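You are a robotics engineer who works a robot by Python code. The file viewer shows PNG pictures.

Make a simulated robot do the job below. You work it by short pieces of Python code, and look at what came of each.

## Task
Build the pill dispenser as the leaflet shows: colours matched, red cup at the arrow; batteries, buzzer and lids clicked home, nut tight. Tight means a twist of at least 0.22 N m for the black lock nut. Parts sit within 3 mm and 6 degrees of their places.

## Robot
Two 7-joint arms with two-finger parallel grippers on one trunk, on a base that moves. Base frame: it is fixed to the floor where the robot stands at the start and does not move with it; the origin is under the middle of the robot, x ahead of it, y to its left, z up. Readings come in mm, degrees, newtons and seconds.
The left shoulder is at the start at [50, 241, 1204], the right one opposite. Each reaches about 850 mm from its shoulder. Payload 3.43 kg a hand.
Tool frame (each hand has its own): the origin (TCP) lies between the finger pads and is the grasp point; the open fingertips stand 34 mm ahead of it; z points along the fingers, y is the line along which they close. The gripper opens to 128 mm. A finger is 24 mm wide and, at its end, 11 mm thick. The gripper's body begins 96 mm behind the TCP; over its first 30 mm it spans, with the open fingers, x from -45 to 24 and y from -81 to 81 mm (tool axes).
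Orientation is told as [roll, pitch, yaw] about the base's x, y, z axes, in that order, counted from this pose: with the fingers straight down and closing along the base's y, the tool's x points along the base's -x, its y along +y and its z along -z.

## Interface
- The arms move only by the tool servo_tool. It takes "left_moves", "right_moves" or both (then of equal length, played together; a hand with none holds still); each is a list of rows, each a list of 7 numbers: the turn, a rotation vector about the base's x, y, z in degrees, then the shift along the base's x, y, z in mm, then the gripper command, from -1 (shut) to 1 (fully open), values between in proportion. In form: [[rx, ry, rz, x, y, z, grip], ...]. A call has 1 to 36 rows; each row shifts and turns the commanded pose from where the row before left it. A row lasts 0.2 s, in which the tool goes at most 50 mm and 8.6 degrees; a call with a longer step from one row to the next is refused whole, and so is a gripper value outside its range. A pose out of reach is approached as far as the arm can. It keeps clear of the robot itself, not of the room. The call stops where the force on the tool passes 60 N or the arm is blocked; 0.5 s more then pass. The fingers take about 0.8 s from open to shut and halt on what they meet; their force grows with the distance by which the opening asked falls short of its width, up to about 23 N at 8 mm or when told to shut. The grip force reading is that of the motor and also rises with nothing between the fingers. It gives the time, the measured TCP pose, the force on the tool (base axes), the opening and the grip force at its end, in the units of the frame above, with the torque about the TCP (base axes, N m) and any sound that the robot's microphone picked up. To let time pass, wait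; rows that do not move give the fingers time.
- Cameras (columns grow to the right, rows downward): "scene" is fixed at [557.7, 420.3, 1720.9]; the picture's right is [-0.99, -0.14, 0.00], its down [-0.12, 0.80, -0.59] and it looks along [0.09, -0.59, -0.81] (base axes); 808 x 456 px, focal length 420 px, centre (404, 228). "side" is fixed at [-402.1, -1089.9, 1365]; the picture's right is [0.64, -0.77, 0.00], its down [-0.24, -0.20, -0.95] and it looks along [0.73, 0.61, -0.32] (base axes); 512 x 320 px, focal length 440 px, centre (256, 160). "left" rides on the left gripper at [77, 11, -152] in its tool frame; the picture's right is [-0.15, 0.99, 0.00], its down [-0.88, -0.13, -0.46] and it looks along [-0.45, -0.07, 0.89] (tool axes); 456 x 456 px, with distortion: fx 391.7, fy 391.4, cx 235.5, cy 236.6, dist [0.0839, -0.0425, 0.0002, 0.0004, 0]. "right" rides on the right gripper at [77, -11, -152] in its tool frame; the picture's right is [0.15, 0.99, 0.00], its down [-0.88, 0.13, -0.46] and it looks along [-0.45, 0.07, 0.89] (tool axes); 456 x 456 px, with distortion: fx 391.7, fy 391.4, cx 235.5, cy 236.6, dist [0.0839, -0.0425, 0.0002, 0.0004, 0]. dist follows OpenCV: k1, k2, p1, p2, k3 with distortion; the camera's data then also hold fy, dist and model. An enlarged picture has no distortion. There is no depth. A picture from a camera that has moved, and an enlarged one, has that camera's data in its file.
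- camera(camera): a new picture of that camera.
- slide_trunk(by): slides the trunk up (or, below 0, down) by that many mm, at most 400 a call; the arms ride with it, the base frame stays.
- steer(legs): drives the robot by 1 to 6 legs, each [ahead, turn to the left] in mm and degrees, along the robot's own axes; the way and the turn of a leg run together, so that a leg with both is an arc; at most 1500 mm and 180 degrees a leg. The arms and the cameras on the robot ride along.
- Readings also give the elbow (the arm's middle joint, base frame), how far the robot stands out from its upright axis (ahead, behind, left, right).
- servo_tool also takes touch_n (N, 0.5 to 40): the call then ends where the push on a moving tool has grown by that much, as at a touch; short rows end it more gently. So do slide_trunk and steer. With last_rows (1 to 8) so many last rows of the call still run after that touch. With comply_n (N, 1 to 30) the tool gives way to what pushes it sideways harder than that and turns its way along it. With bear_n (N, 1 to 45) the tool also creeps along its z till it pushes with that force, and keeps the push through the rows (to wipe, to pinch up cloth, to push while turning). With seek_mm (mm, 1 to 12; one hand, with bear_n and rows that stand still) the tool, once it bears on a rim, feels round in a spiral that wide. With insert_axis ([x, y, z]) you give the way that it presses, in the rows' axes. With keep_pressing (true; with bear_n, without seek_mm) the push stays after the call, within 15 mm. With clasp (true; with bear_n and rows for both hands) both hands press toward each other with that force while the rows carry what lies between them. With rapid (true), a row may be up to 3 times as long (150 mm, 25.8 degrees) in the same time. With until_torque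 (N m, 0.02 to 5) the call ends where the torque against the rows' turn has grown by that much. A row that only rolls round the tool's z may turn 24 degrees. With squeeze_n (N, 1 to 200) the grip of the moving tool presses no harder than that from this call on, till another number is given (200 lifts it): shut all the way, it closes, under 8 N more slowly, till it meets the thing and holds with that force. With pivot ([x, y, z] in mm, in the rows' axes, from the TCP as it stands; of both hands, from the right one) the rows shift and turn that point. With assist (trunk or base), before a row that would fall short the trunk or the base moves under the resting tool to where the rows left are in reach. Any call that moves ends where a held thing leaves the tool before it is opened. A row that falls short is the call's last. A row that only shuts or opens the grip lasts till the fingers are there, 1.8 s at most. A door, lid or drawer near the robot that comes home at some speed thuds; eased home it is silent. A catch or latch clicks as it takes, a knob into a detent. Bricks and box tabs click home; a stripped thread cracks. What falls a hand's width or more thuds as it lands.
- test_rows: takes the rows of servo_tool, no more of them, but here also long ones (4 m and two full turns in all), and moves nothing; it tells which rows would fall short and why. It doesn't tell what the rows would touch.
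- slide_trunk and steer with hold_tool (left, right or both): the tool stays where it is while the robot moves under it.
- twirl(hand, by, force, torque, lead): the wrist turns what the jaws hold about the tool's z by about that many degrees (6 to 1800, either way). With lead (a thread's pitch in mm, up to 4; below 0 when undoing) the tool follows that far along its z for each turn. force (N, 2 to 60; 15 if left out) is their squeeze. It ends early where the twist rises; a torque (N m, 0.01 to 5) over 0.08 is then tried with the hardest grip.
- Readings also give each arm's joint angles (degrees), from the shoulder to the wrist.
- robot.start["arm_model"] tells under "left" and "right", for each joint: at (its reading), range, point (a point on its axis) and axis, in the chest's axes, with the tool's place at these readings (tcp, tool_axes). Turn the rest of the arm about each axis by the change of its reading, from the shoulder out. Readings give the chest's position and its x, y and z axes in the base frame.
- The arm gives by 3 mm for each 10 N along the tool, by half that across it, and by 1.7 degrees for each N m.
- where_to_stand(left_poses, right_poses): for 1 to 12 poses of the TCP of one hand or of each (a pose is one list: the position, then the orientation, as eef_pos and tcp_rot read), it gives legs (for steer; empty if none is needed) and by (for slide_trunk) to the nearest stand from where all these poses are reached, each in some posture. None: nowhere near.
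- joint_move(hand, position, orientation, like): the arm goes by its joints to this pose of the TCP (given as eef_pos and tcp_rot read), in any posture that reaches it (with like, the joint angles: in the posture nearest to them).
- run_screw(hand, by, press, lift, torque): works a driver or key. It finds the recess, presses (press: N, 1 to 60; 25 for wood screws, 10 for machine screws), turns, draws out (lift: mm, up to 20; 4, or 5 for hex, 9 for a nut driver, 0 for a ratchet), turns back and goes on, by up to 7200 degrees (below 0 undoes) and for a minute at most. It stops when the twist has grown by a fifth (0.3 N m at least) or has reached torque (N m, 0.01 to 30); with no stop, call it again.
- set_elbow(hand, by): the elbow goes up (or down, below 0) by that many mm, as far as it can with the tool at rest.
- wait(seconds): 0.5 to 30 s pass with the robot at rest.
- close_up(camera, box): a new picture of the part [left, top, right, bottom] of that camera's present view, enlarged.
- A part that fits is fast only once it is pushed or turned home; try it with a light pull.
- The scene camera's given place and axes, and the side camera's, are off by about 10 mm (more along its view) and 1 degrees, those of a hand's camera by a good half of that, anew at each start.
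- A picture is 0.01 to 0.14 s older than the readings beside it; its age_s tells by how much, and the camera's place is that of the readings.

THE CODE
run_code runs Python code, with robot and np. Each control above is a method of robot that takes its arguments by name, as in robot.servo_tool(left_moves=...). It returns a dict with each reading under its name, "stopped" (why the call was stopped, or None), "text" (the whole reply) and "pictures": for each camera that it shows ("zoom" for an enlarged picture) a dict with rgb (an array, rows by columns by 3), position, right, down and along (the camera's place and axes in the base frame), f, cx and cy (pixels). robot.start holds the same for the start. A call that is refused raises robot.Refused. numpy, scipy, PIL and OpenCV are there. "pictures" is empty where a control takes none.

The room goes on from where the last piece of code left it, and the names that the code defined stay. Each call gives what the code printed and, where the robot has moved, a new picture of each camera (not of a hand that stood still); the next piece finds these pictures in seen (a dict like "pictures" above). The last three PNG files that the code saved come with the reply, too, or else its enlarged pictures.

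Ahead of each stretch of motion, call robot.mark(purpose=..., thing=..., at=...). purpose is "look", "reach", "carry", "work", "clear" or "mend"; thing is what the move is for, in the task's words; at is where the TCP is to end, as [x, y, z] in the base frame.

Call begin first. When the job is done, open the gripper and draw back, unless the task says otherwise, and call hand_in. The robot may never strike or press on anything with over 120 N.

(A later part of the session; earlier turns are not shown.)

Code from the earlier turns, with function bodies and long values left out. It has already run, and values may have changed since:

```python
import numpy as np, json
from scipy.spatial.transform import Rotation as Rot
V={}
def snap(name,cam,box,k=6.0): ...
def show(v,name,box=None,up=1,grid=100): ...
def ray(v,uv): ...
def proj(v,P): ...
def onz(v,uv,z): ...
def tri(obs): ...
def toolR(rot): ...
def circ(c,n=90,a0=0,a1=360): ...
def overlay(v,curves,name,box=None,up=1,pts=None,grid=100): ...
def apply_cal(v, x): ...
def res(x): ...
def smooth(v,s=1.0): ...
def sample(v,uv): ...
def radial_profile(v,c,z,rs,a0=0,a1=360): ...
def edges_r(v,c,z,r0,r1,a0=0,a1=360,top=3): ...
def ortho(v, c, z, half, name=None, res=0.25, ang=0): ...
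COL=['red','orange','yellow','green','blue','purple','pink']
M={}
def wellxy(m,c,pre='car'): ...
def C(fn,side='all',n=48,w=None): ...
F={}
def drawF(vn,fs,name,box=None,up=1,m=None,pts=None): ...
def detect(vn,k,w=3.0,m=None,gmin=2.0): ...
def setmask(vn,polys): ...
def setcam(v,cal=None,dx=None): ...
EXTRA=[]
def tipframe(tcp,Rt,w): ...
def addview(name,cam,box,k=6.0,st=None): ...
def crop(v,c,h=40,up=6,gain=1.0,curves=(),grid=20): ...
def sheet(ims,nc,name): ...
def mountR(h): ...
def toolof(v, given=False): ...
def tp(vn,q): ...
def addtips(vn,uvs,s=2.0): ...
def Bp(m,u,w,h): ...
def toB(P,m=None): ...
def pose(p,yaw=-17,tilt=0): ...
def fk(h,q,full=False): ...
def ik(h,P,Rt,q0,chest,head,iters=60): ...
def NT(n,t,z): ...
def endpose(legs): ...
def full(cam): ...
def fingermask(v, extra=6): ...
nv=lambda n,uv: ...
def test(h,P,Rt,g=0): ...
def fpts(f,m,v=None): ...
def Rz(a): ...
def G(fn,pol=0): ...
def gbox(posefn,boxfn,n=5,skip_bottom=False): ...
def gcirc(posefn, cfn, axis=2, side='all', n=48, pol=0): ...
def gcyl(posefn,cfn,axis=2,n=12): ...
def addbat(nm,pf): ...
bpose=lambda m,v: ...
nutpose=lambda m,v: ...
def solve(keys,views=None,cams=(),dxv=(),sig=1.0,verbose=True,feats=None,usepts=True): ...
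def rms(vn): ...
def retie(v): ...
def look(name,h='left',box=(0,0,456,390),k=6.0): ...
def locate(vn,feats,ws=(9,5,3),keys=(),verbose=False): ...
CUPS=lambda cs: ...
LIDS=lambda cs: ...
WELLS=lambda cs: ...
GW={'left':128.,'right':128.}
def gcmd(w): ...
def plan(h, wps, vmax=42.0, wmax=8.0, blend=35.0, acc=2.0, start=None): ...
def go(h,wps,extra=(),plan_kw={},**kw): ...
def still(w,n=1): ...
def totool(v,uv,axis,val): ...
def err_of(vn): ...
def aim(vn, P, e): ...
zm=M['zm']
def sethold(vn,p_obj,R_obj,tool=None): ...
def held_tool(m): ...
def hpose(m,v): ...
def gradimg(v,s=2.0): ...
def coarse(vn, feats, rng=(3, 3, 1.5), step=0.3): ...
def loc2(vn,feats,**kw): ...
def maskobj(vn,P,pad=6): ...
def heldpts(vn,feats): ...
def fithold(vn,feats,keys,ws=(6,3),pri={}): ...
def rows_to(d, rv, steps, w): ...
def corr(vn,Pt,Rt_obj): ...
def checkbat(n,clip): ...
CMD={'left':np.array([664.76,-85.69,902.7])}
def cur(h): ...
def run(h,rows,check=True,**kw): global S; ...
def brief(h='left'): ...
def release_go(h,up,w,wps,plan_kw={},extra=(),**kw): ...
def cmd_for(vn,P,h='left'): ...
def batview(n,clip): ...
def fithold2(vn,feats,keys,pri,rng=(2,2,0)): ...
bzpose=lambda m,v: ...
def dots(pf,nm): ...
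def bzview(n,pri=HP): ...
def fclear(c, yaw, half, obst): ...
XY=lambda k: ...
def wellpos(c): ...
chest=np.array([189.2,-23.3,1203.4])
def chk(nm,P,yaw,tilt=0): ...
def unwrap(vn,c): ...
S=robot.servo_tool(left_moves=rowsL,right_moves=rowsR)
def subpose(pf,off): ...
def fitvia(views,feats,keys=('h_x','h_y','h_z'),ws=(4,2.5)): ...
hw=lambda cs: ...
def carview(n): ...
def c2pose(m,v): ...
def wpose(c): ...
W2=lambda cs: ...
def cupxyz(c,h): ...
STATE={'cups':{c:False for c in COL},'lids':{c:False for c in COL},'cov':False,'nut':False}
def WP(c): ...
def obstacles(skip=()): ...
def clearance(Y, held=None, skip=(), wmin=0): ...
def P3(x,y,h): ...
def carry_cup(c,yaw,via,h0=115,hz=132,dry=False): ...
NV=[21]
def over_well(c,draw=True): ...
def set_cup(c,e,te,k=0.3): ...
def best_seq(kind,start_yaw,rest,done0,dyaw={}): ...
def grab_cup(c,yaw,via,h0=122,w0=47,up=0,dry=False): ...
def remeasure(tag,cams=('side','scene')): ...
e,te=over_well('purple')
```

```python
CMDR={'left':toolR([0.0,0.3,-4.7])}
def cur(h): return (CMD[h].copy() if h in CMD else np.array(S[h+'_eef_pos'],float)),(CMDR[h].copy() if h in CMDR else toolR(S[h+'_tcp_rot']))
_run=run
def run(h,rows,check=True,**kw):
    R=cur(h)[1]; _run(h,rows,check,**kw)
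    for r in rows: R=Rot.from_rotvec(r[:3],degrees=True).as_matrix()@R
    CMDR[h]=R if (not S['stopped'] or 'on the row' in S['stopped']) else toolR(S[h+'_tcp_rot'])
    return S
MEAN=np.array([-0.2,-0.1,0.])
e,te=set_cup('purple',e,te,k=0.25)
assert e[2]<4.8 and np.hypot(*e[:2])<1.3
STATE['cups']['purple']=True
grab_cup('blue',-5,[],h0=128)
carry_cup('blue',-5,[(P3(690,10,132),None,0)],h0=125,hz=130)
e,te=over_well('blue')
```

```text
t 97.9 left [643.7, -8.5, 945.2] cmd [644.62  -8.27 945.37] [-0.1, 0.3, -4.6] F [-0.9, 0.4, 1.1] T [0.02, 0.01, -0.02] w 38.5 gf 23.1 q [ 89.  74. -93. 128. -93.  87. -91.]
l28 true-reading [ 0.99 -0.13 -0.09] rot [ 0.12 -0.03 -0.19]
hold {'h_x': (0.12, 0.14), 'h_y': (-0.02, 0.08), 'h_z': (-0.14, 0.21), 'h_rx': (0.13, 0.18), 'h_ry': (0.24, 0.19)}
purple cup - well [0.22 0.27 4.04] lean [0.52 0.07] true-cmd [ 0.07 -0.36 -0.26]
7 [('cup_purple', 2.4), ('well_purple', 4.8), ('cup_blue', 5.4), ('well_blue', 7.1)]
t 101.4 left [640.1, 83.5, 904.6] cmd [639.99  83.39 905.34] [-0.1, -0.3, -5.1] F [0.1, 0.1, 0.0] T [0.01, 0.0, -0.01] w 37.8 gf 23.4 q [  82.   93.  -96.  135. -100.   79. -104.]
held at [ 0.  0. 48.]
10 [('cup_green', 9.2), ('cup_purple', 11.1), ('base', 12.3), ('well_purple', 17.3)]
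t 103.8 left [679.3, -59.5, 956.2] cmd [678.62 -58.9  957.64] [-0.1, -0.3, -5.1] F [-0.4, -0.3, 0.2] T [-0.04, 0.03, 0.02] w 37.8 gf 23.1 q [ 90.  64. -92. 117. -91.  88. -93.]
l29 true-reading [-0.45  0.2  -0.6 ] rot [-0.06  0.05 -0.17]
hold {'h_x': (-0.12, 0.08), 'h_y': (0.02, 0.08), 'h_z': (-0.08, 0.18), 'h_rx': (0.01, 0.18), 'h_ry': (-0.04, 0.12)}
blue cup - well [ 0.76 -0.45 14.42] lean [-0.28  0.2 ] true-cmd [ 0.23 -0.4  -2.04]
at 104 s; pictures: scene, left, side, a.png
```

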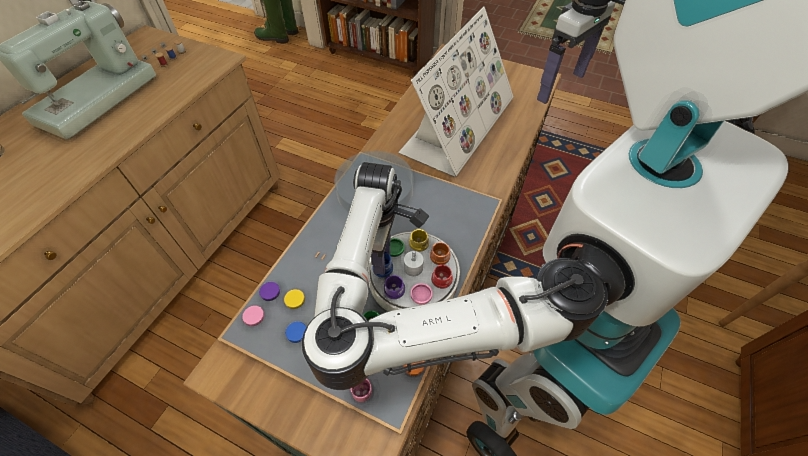

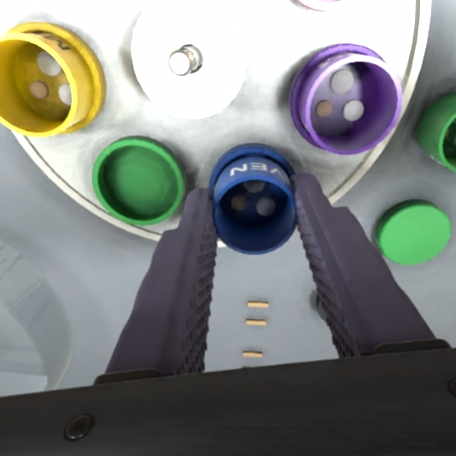

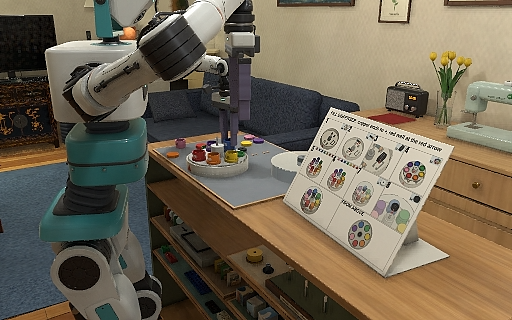

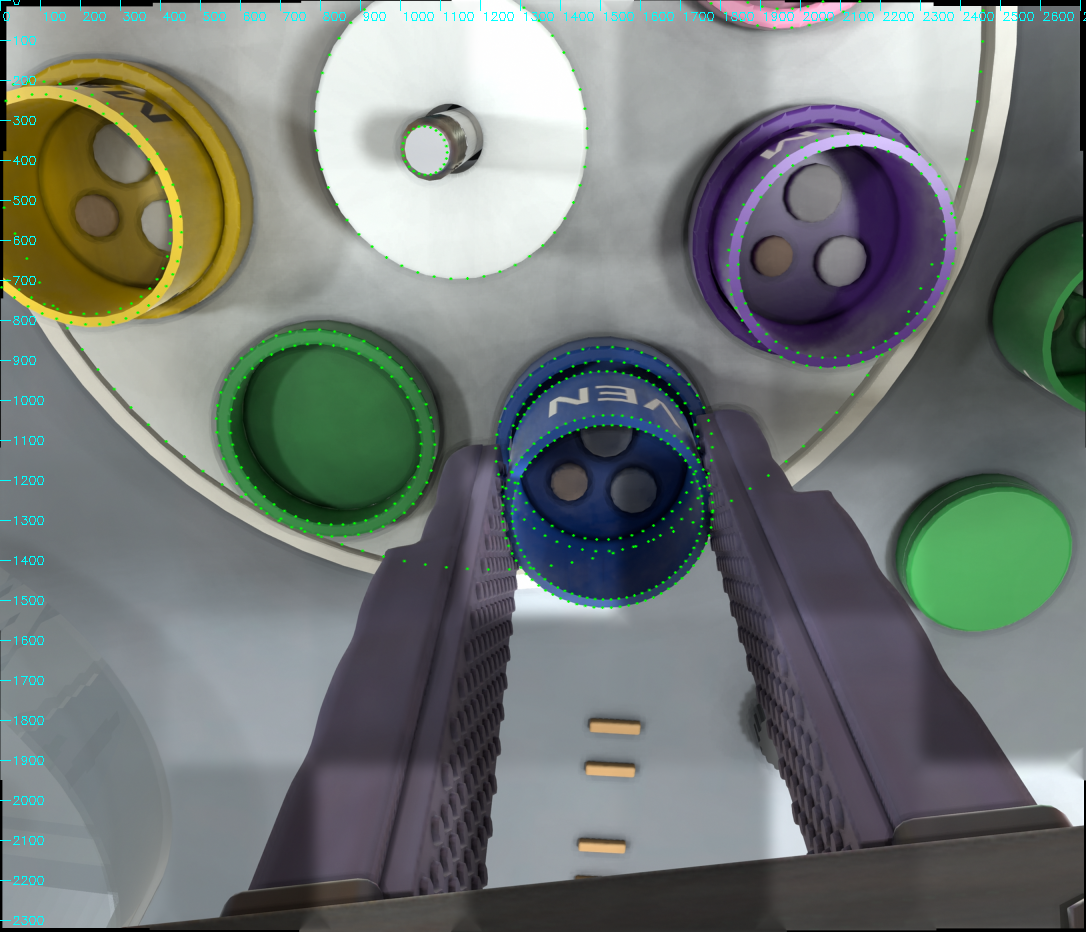

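```python
e,te=set_cup('blue',e+[0,0,0.6],te,k=0.25)
assert e[2]<4.8 and np.hypot(*e[:2])<1.3
STATE['cups']['blue']=True
grab_cup('green',25,[(P3(685,20,126),[0,0,22],51)],h0=128)
carry_cup('green',25,[(P3(700,-45,136),None,0)],h0=128,hz=133)
e,te=over_well('green')
```

```text
t 105.8 left [677.8, -58.1, 944.6] cmd [677.98 -58.52 945.58] [-0.1, -0.3, -5.1] F [-0.6, 0.2, 0.2] T [-0.03, 0.0, -0.01] w 37.8 gf 22.7 q [ 89.  63. -93. 117. -92.  87. -93.]
l30 true-reading [ 0.07 -0.96  0.15] rot [ 0.11  0.04 -0.14]
hold {'h_x': (-0.37, 0.18), 'h_y': (0.02, 0.09), 'h_z': (0.17, 0.23), 'h_rx': (-0.03, 0.2), 'h_ry': (-0.33, 0.23)}
blue cup - well [ 0.02 -0.09  3.32] lean [-0.58  0.02] true-cmd [-0.11 -0.54 -0.83]
9 [('cup_blue', 2.4), ('well_blue', 5.0), ('well_green', 5.3), ('cup_green', 5.4)]
t 109.5 left [684.1, 62.9, 904.0] cmd [684.87  62.89 905.34] [0.1, 0.1, 24.9] F [0.2, -0.3, 0.0] T [0.02, -0.02, 0.01] w 37.9 gf 22.8 q [ 82.  86. -94. 124. -98.  80. -77.]
held at [ 0.  0. 48.]
11 [('cup_blue', 11.8), ('base', 12.3), ('hub', 15.1), ('well_blue', 17.1)]
t 112.1 left [660.8, -118.4, 957.3] cmd [ 660.82 -116.97  957.64] [0.0, 0.1, 24.9] F [0.2, 0.3, -0.6] T [0.02, 0.0, -0.01] w 37.9 gf 22.8 q [ 90.  52. -92. 112. -90.  88. -56.]

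Python died in this piece (out of memory, or a crash in a library). The names are as they were before it; the robot is as its last call left it.
at 112 s; pictures: scene, left, side, a.png
```

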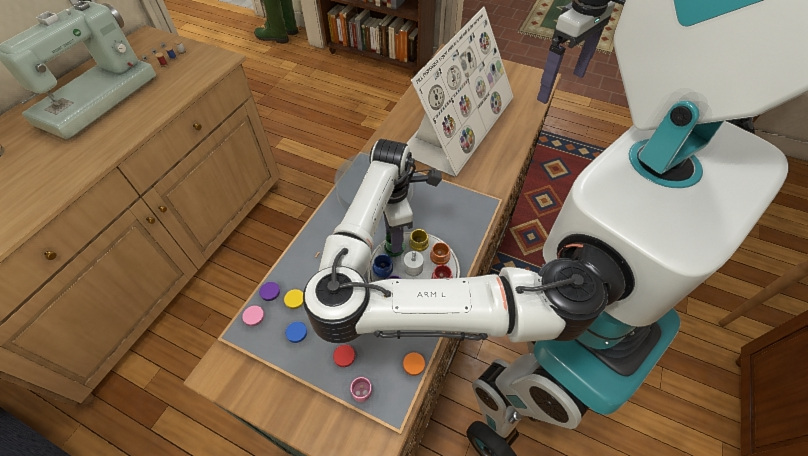

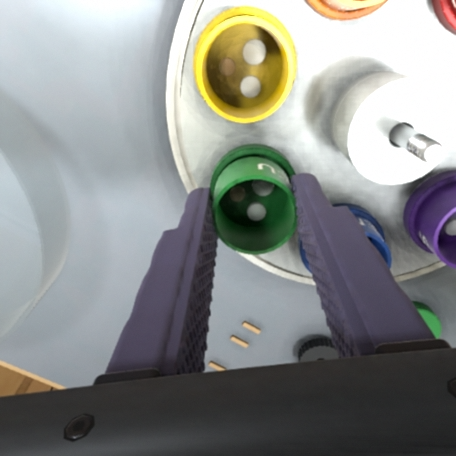

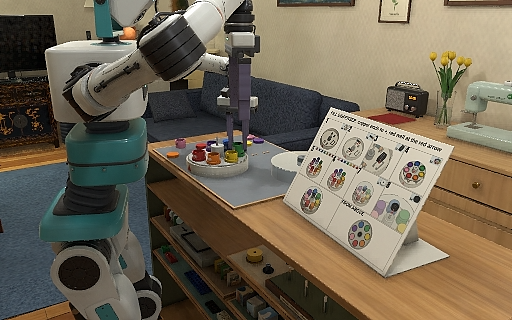

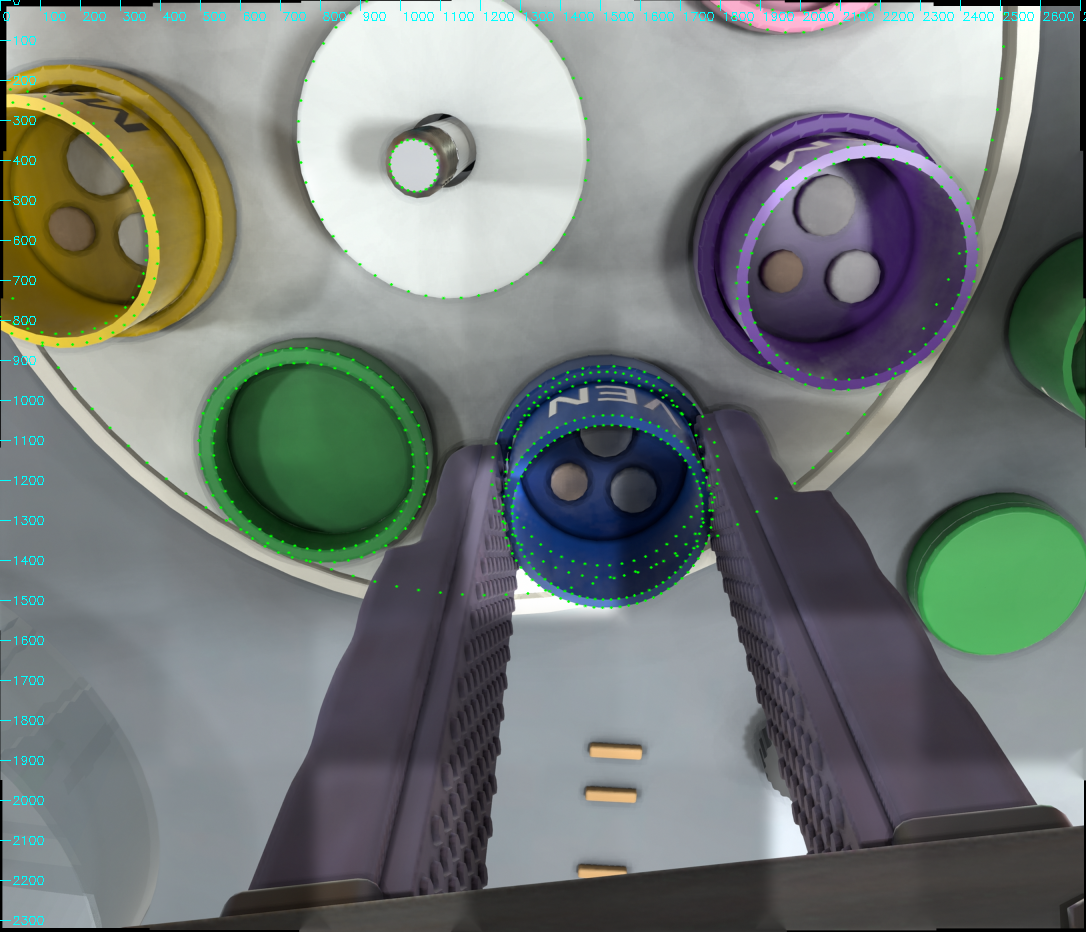

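```python
import gc
def purge(keep=()):
    for n,v in V.items():
        if n in keep: continue
        for k in('sm','gr','mask0'): v.pop(k,None)
        if n not in('sc0','si0'):
            v.pop('rgb',None); v.pop('mask',None)
    gc.collect()
purge(); T=T2=None; vs=None
_look=look
def look(name,*a,**k):
    purge(); return _look(name,*a,**k)
r=robot.camera(camera='left'); print([k for k in r if k!='pictures'], r['text'])
S=dict(S); S.update({'left_eef_pos':[660.8,-118.4,957.3],'left_tcp_rot':[0.0,0.1,24.9],'left_grip_width':37.9})
CMD['left']=np.array([660.82,-116.97,957.64]); CMDR['left']=toolR([0,0,25]); GW['left']=0
STATE['cups']['blue']=True; print(STATE); NV[0]=31
sethold(None,cupxyz('green',0),np.eye(3),tool=(cupxyz('green',48),toolR([0,0,25])))
e,te=over_well('green')
```

```text
['stopped', 'text', 'taken'] taken
{'cups': {'red': True, 'orange': True, 'yellow': True, 'green': False, 'blue': True, 'purple': True, 'pink': False}, 'lids': {'red': False, 'orange': False, 'yellow': False, 'green': False, 'blue': False, 'purple': False, 'pink': False}, 'cov': False, 'nut': False}
held at [ 0.  0. 48.]
l31 true-reading [-0.06  0.47 -0.13] rot [ 0.14 -0.09 -0.04]
hold {'h_x': (-0.06, 0.09), 'h_y': (-0.11, 0.09), 'h_z': (0.05, 0.18), 'h_rx': (0.35, 0.19), 'h_ry': (-0.09, 0.12)}
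green cup - well [ 0.22 -0.85 15.82] lean [-0.23  0.18] true-cmd [-0.08 -0.96 -0.47]
at 112 s; pictures: a.png
```

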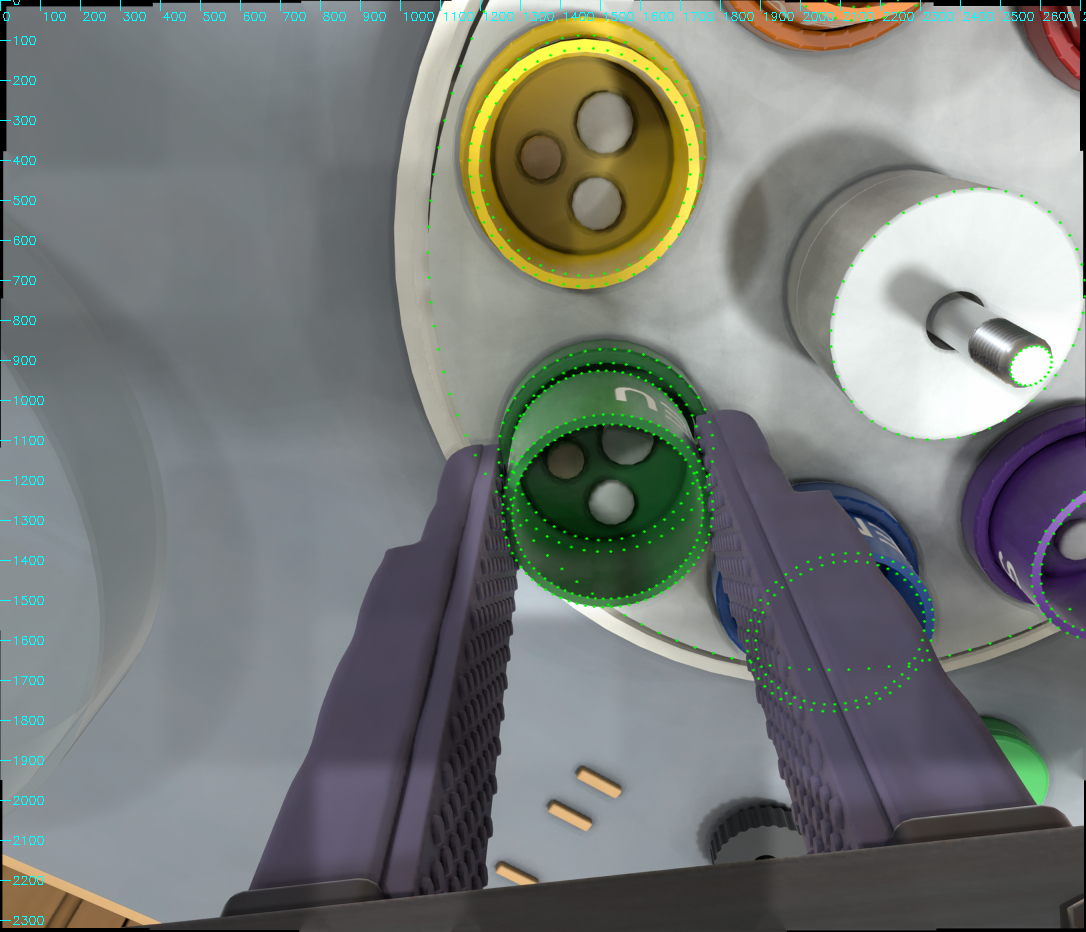

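```python
e,te=set_cup('green',e,te,k=0.25)
assert e[2]<4.8 and np.hypot(*e[:2])<1.3
STATE['cups']['green']=True
grab_cup('pink',25,[(P3(690,-30,130),None,49)],h0=130)
carry_cup('pink',25,[(P3(630,60,136),None,0)],h0=110,hz=136)
e,te=over_well('pink')
```

```text
t 114.0 left [660.1, -116.6, 944.9] cmd [ 660.63 -116.33  944.78] [0.1, 0.1, 24.9] F [-0.8, -1.3, 2.1] T [0.0, 0.02, 0.04] w 37.9 gf 22.9 q [ 89.  52. -93. 112. -92.  87. -56.]
l32 true-reading [ 0.27 -0.28  0.04] rot [ 0.05 -0.19  0.  ]
hold {'h_x': (-0.01, 0.22), 'h_y': (0.03, 0.12), 'h_z': (0.02, 0.26), 'h_rx': (0.1, 0.24), 'h_ry': (-0.05, 0.27)}
green cup - well [-0.2   0.31  3.63] lean [-0.15 -0.02] true-cmd [-0.25 -0.55  0.16]
12 [('cup_green', 2.5), ('well_green', 4.2), ('cup_pink', 5.5), ('well_blue', 7.6)]
t 118.8 left [677.3, 206.2, 903.7] cmd [678.11 205.68 905.34] [0.0, 0.1, 24.8] F [-0.9, 0.2, -0.2] T [-0.01, 0.02, 0.02] w 38.5 gf 22.7 q [  87.  114. -100.  126.  -97.   79. -103.]
held at [ 0.  0. 48.]
12 [('base', 12.3), ('hub', 16.8), ('well_purple', 17.0), ('well_red', 17.4)]
t 121.6 left [583.7, -6.0, 957.9] cmd [583.74  -4.33 957.64] [0.0, 0.1, 24.8] F [0.4, -0.6, -0.2] T [0.0, 0.03, 0.01] w 38.5 gf 22.6 q [ 89.  73. -91. 140. -92.  89. -49.]
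l33 true-reading [-0.12  0.88 -0.52] rot [ 0.04 -0.02 -0.19]
hold {'h_x': (0.64, 0.08), 'h_y': (-0.0, 0.09), 'h_z': (-0.62, 0.18), 'h_rx': (0.04, 0.2), 'h_ry': (-0.19, 0.13)}
pink cup - well [-0.6  -0.96 16.83] lean [-0.12 -0.04] true-cmd [-0.16 -0.79 -0.26]
at 122 s; pictures: scene, left, side, a.png
```

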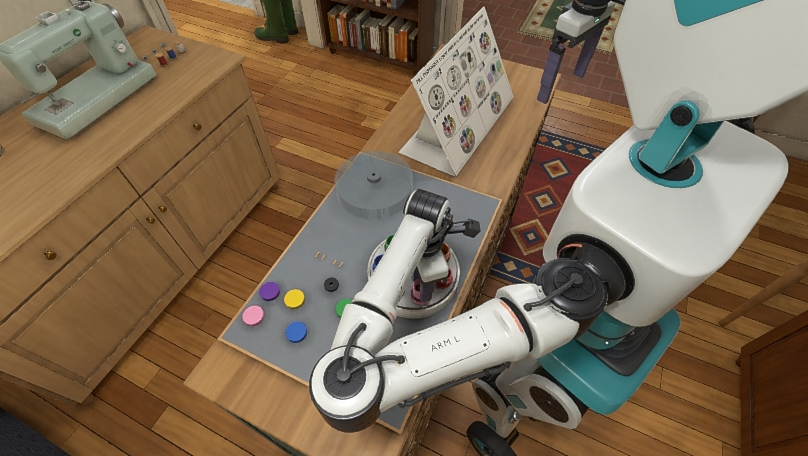

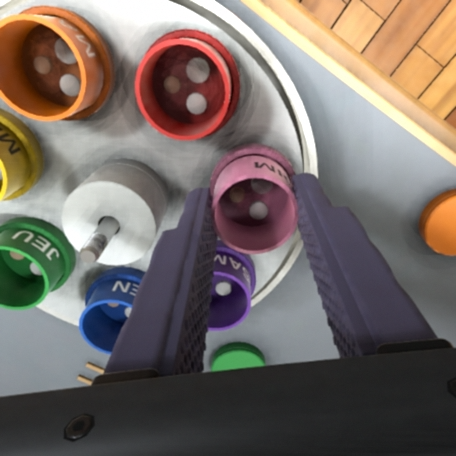

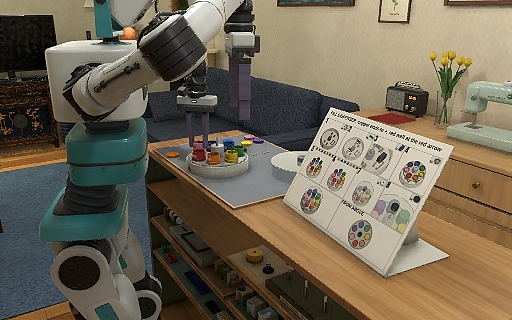

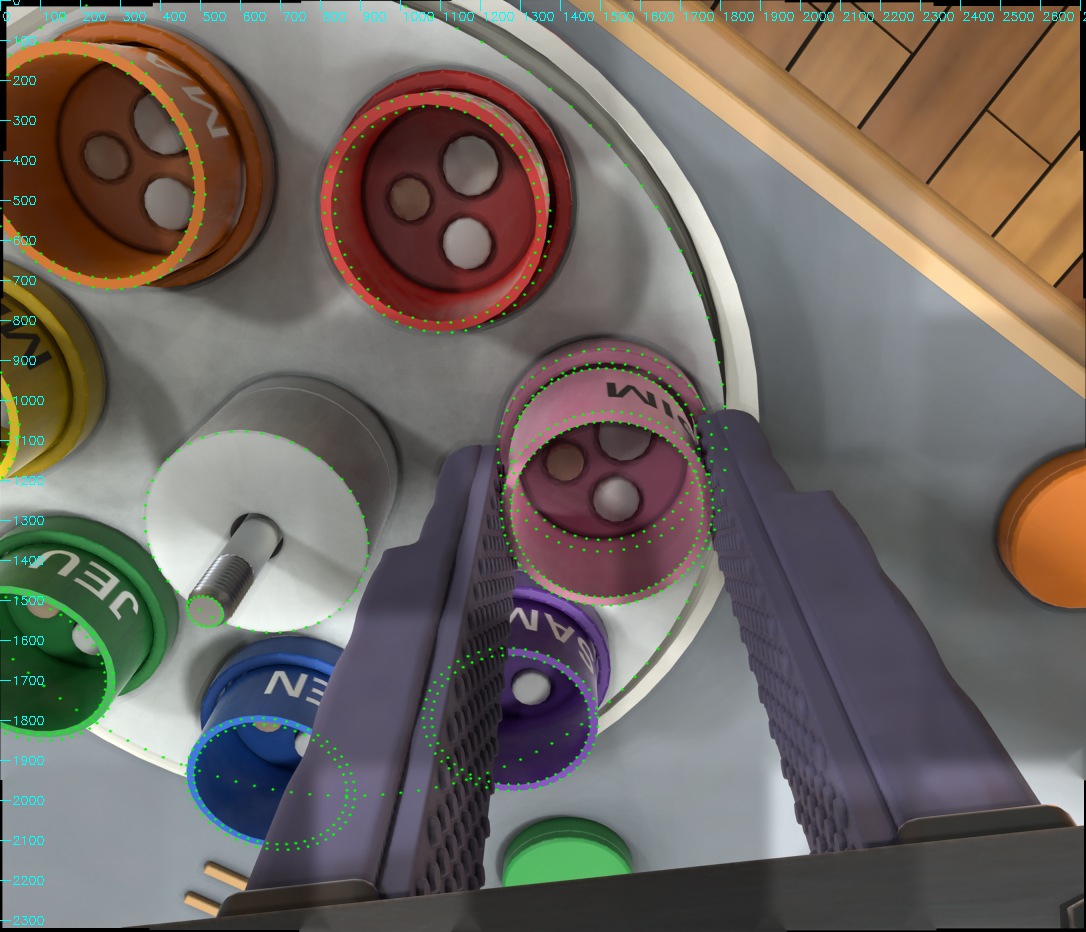

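```python
MEAN=np.array([-0.2,-0.4,0.])
e,te=set_cup('pink',e,te,k=0.25)
assert e[2]<4.8 and np.hypot(*e[:2])<1.3
STATE['cups']['pink']=True
ys=np.arange(-40,111,5)
for r in best_seq('lid',25,COL,[]): print(r)
p,R=cur('left')
for tilt,yaw in((0,25),(-8,0),(-10,0),(-12,0),(-15,0)):
  for h in(36,110):
    q,err,el=ik('left',P3(*XY('lid_orange'),h),toolR([0,-tilt,yaw]),S['left_joint angles'],chest,-39.1,150); print(tilt,h,round(err,1),np.round(q))
```

```text
t 123.4 left [584.5, -4.3, 943.4] cmd [584.35  -3.47 943.77] [-0.2, 0.1, 24.8] F [-0.8, 0.9, 1.3] T [0.03, 0.02, 0.01] w 38.5 gf 23.0 q [ 87.  73. -92. 140. -95.  87. -49.]
l34 true-reading [0.22 0.27 0.76] rot [ 0.03 -0.05 -0.18]
hold {'h_x': (0.46, 0.14), 'h_y': (0.2, 0.08), 'h_z': (-0.42, 0.21), 'h_rx': (-0.3, 0.19), 'h_ry': (-0.38, 0.19)}
pink cup - well [0.71 0.24 3.4 ] lean [-0.27 -0.24] true-cmd [ 0.37 -0.56  0.39]
(149, [('green', 25, 9), ('pink', 25, 9), ('yellow', -5, 11), ('purple', -5, 8), ('red', 65, 10), ('orange', 105, 9), ('blue', 105, 11)])
(149, [('green', 25, 9), ('pink', 25, 9), ('yellow', -5, 11), ('purple', -5, 8), ('red', 65, 10), ('blue', 85, 10), ('orange', 105, 9)])
(149, [('green', 25, 9), ('pink', 25, 9), ('yellow', -5, 11), ('purple', -5, 8), ('blue', 85, 10), ('red', 85, 9), ('orange', 105, 9)])
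(149, [('green', 25, 9), ('pink', 25, 9), ('purple', -5, 8), ('yellow', -5, 11), ('red', 65, 10), ('orange', 105, 9), ('blue', 105, 11)])
0 36 18.4 [  77.  109. -101.  144. -107.   74.  -76.]
0 110 34.2 [ 89. 112. -89. 144. -90.  90. -80.]
-8 36 0.0 [  78.  106. -100.  140.  -96.   76. -107.]
-8 110 0.1 [  89.  109.  -90.  142.  -83.   92. -108.]
-10 36 0.0 [  79.  105. -100.  138.  -94.   77. -109.]
-10 110 0.1 [  88.  109.  -90.  141.  -81.   92. -109.]
-12 36 0.0 [  79.  105. -100.  137.  -92.   78. -110.]
-12 110 0.0 [  88.  108.  -90.  139.  -79.   93. -109.]
-15 36 0.2 [  79.  103.  -99.  134.  -88.   79. -112.]
-15 110 0.1 [  88.  107.  -90.  137.  -77.   93. -111.]
at 123 s; pictures: scene, left, side, a.png
```

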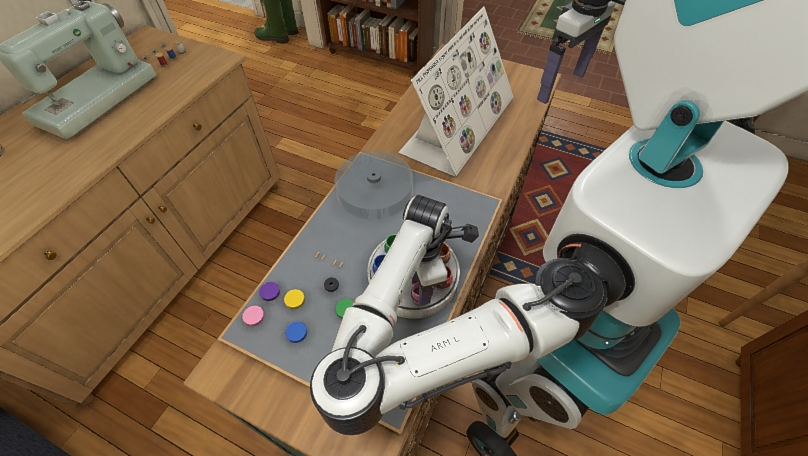

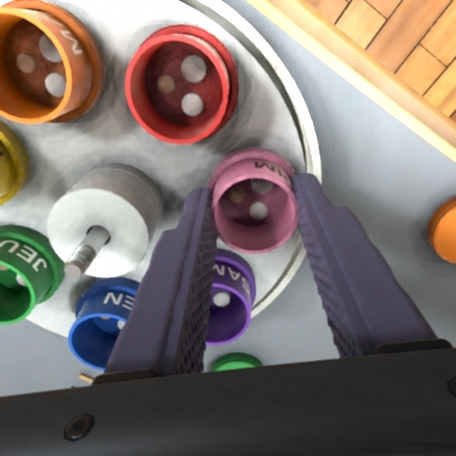

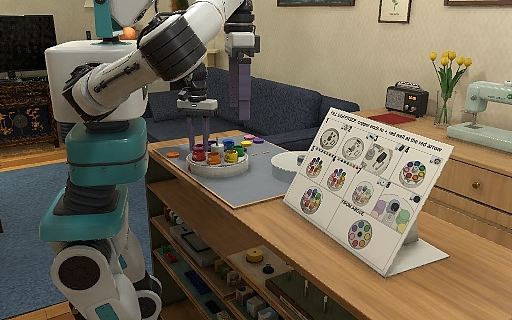

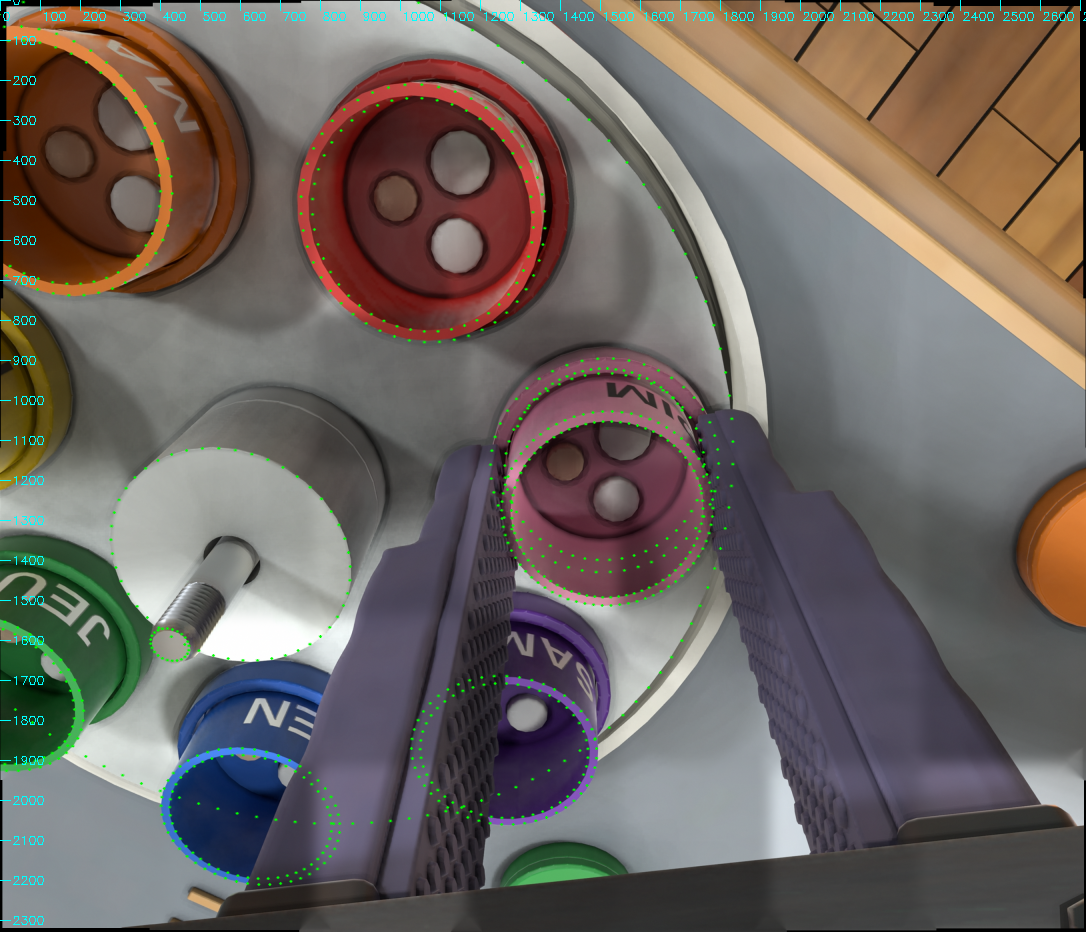

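```python
def lidxyz(c,h): return P3(*XY('lid_'+c),h)
F['hlt']=gcirc(hpose,lambda m:(m['hlid'],m['rl']),2,'far',n=72); F['hlb']=gcirc(hpose,lambda m:(0,m['rl']),2,'near',n=72); HLID=['hlt','hlb']
def grab_lid(c,yaw,via,h0=126,w0=47,up=0,pitch=0,hg=36.3,wo=55,dry=False):
    R=toolR([0,pitch,yaw]); G=lidxyz(c,hg-34+12*abs(np.sin(np.radians(pitch))))-R[:,2]*34
    p,R0=cur('left'); e0=Rot.from_matrix(R0@np.diag([-1.,1,-1])).as_euler('xyz',degrees=True)
    wps=[(P3(p[0],p[1],h0),e0,w0)]+via+[(G+[0,0,50]-MEAN,[0,pitch,yaw],wo),(G+[0,0,4]-MEAN,None,wo)]
    rows,Y=plan('left',wps,start=(p+[0,0,up],R0,w0),blend=[16]+[40]*len(via)+[24],vmax=42); cl=clearance(Y); print(len(rows),cl)
    rows=([[0,0,0,0,0,up,-1]] if up else [])+still(w0)+rows+[[0,0,0,0,0,-2.8,gcmd(wo-2)],[0,0,0,0,0,-1.2,gcmd(wo-4)]]+still(0)
    if dry: print(robot.test_rows(left_moves=rows)['text']); return
    assert cl[0][1]>1.5
    robot.mark(purpose="reach",thing=c+" lid",at=list(G)); run('left',rows)
    assert 41<S['left_grip_width']<46, S['left_grip_width']
    sethold(None,lidxyz(c,0),np.eye(3),tool=(G,R))
grab_lid('red',60,[(P3(640,60,124),[0,0,40],52)])
look('l35'); maskobj('l35',heldpts('l35',HLID)); drawF('l35',HLID+LIDS(COL)+['bo','nuth'],'a.png',None,0.4)
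addview('s35','side',[175,125,265,185]); addview('c35','scene',[350,225,480,320])
CC=lambda cs:[a+c for a in('Co_','Ci_') for c in cs]
drawF('s35',CC(COL)+['Hub','Plate','bo'],'b.png',None,2.5); drawF('c35',CC(COL)+['Hub','Plate','bo'],'c.png',None,1.6)
```

```text
9 [('cup_pink', 2.5), ('well_pink', 3.2), ('lid_red', 5.1), ('base', 12.4)]
t 127.1 left [729.2, 141.1, 893.5] cmd [728.66 141.28 893.64] [0.0, -0.1, 59.9] F [0.5, -0.4, 0.9] T [-0.01, -0.02, -0.05] w 43.8 gf 22.5 q [ 78.  96. -93. 116. -96.  76. -60.]
held at [ 0.   0.  36.3]
at 127 s; pictures: scene, left, side, a.png, b.png, c.png
```

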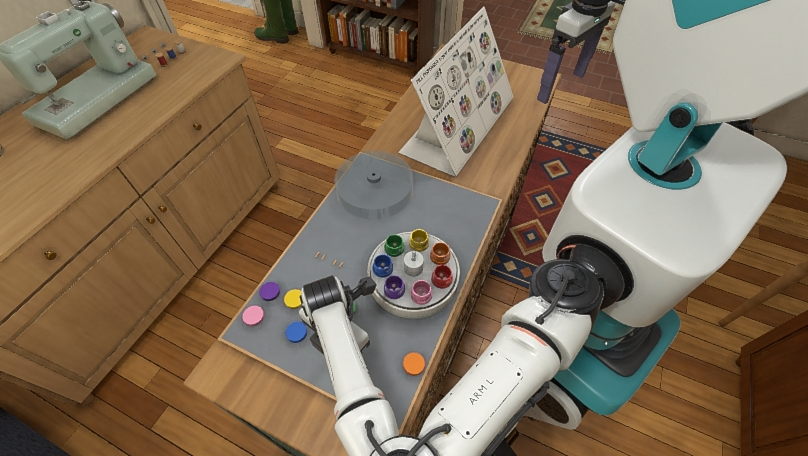

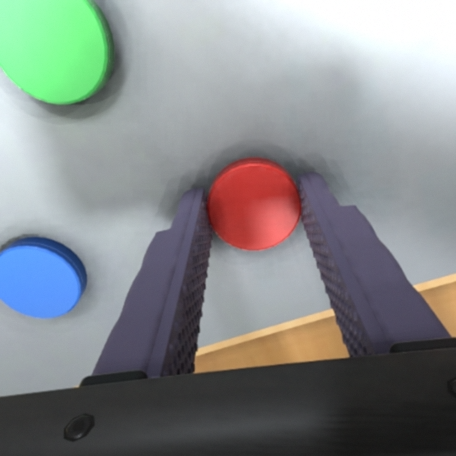

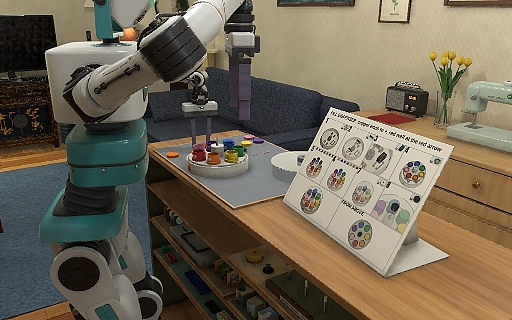

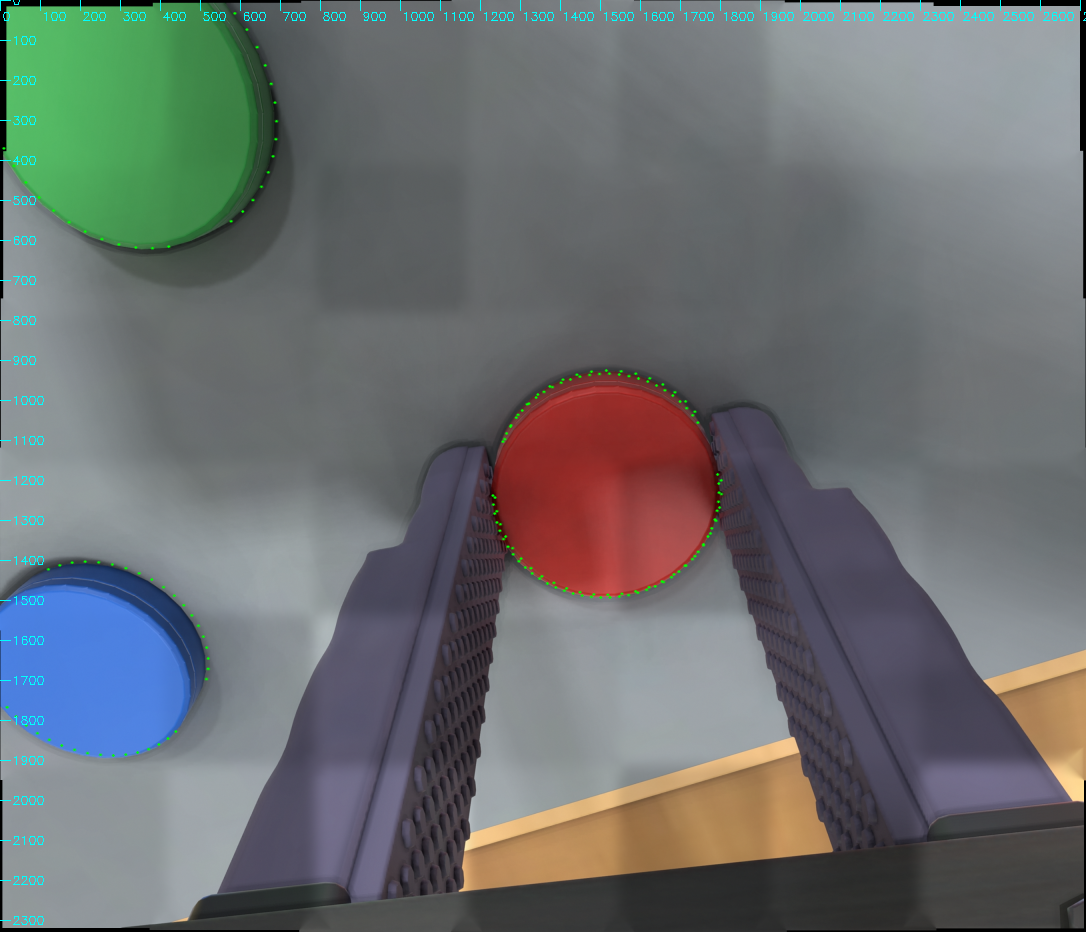

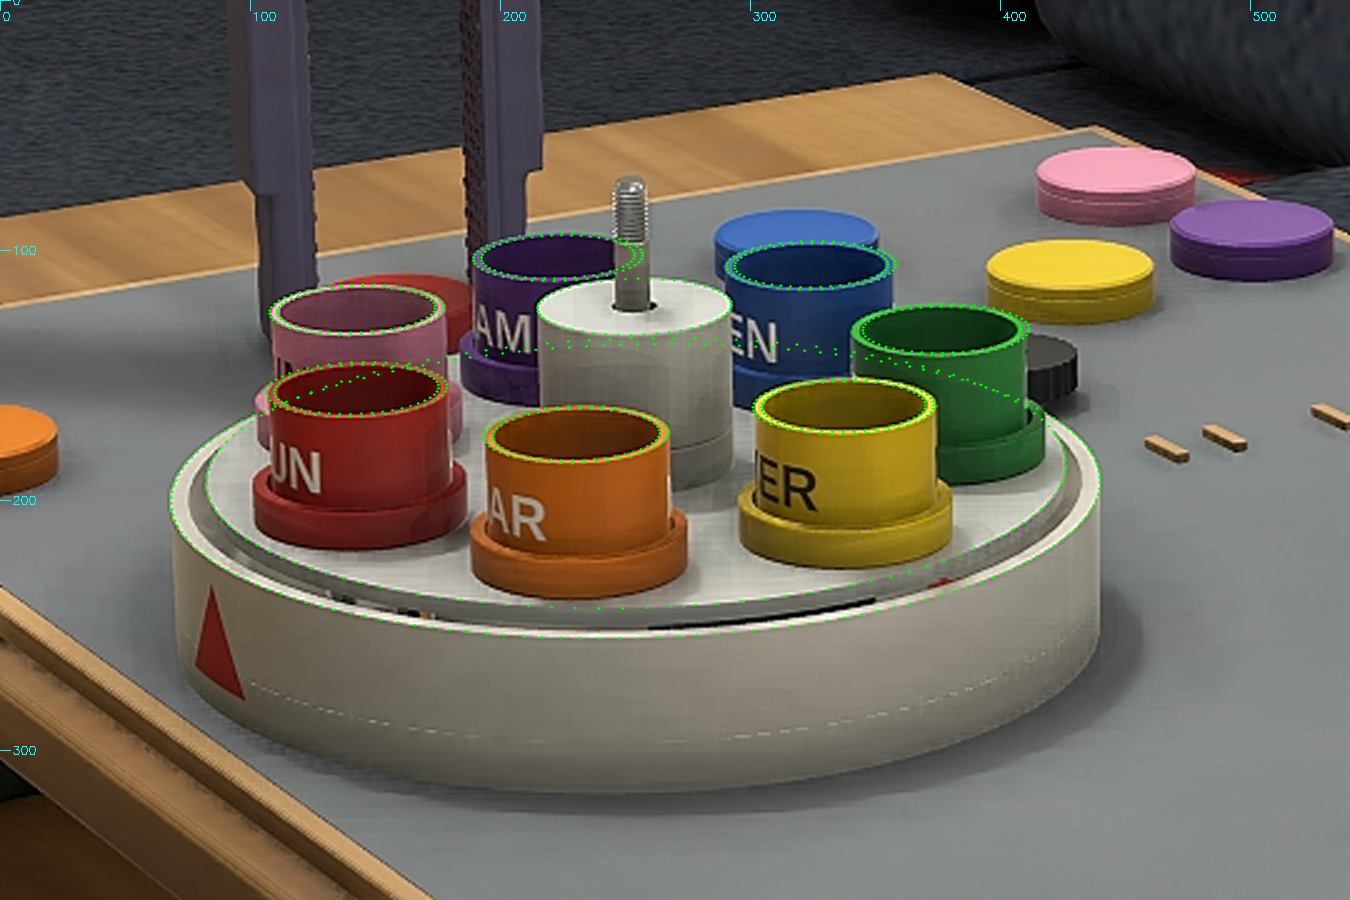

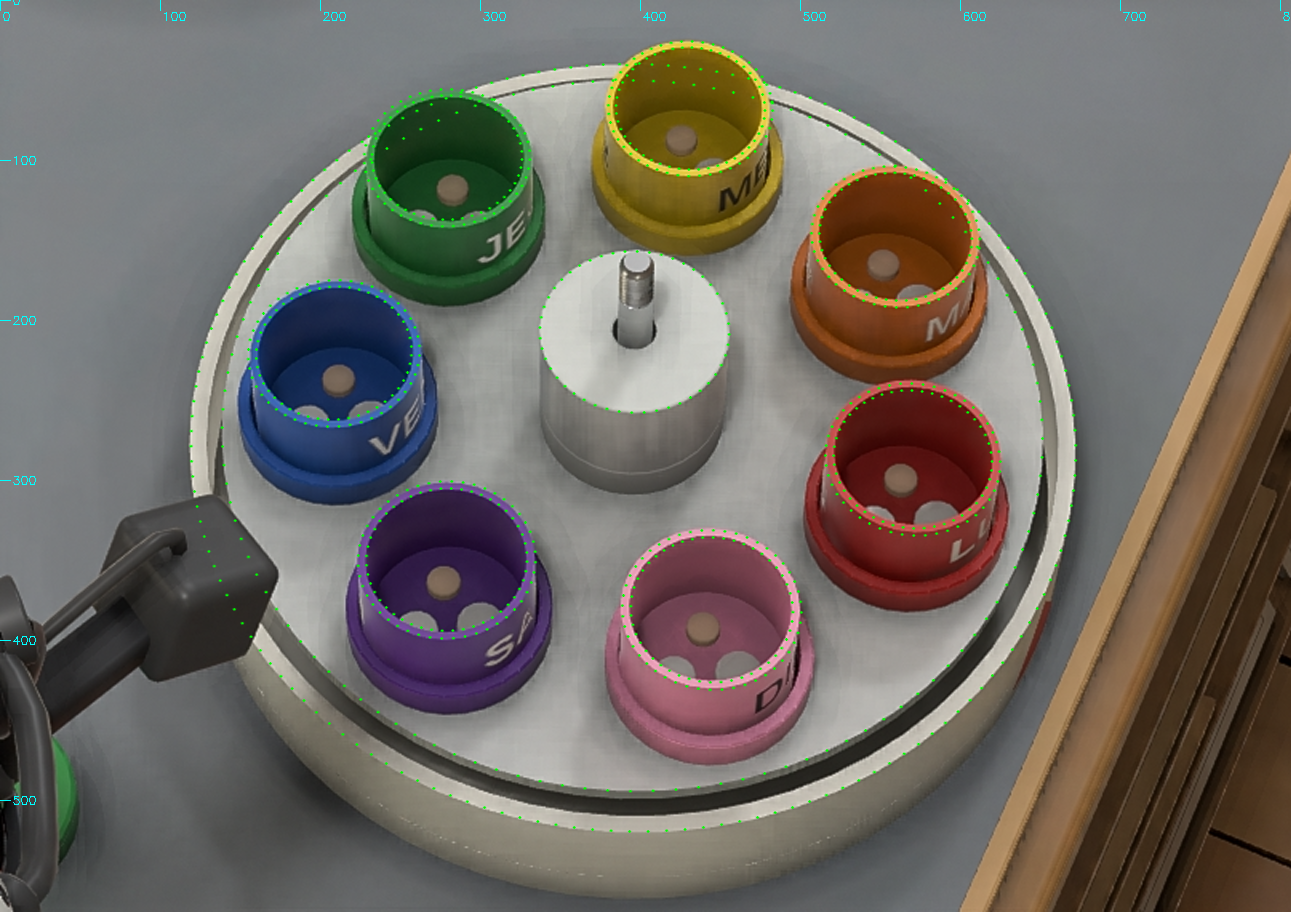

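```python
ck=['C_%s_%s'%(c,a) for c in COL for a in'xy']
old=dict(M); EXTRA.append(lambda m:np.array([m['C_%s_z'%c]-m['C_red_z'] for c in COL[1:]])/0.05)
for w in(3,2):
    for k in CC(COL)+['Hub','Plate']: detect('c35',k,w); 
    for k in CC(['red','orange','yellow','green','blue','pink'])+['Hub']: detect('s35',k,w*0.7)
    sd=solve(ck+['C_%s_z'%c for c in COL]+['c2_x','c2_y'],views=['s35','c35'],verbose=False)
EXTRA.pop()
print({k:round(float(M[k]),2) for k in ck+['C_red_z','c2_x','c2_y']}, round(sd['C_red_x'],2), round(sd['C_red_y'],2))
loc2('l35',LIDS(['green','blue'])); print('true-cmd',toolof(V['l35'])[0]-CMD['left'],'h',toolof(V['l35'])[0][2]-zm)
show(V['l35'],'a.png',(1190,890,1840,1540),2,50)
```

```text
{'C_red_x': -0.08, 'C_red_y': -0.86, 'C_orange_x': 0.14, 'C_orange_y': -0.15, 'C_yellow_x': 0.67, 'C_yellow_y': 0.08, 'C_green_x': -0.59, 'C_green_y': 0.46, 'C_blue_x': -0.5, 'C_blue_y': 0.24, 'C_purple_x': 0.1, 'C_purple_y': 0.36, 'C_pink_x': 0.35, 'C_pink_y': -0.33, 'C_red_z': -0.01, 'c2_x': 609.25, 'c2_y': -69.58} 0.16 0.18
l35 true-reading [-0.2   0.1  -1.05] rot [ 0.01  0.01 -0.01]
true-cmd [ 0.34 -0.08 -1.19] h 35.108379254386705
at 127 s; pictures: a.png
```

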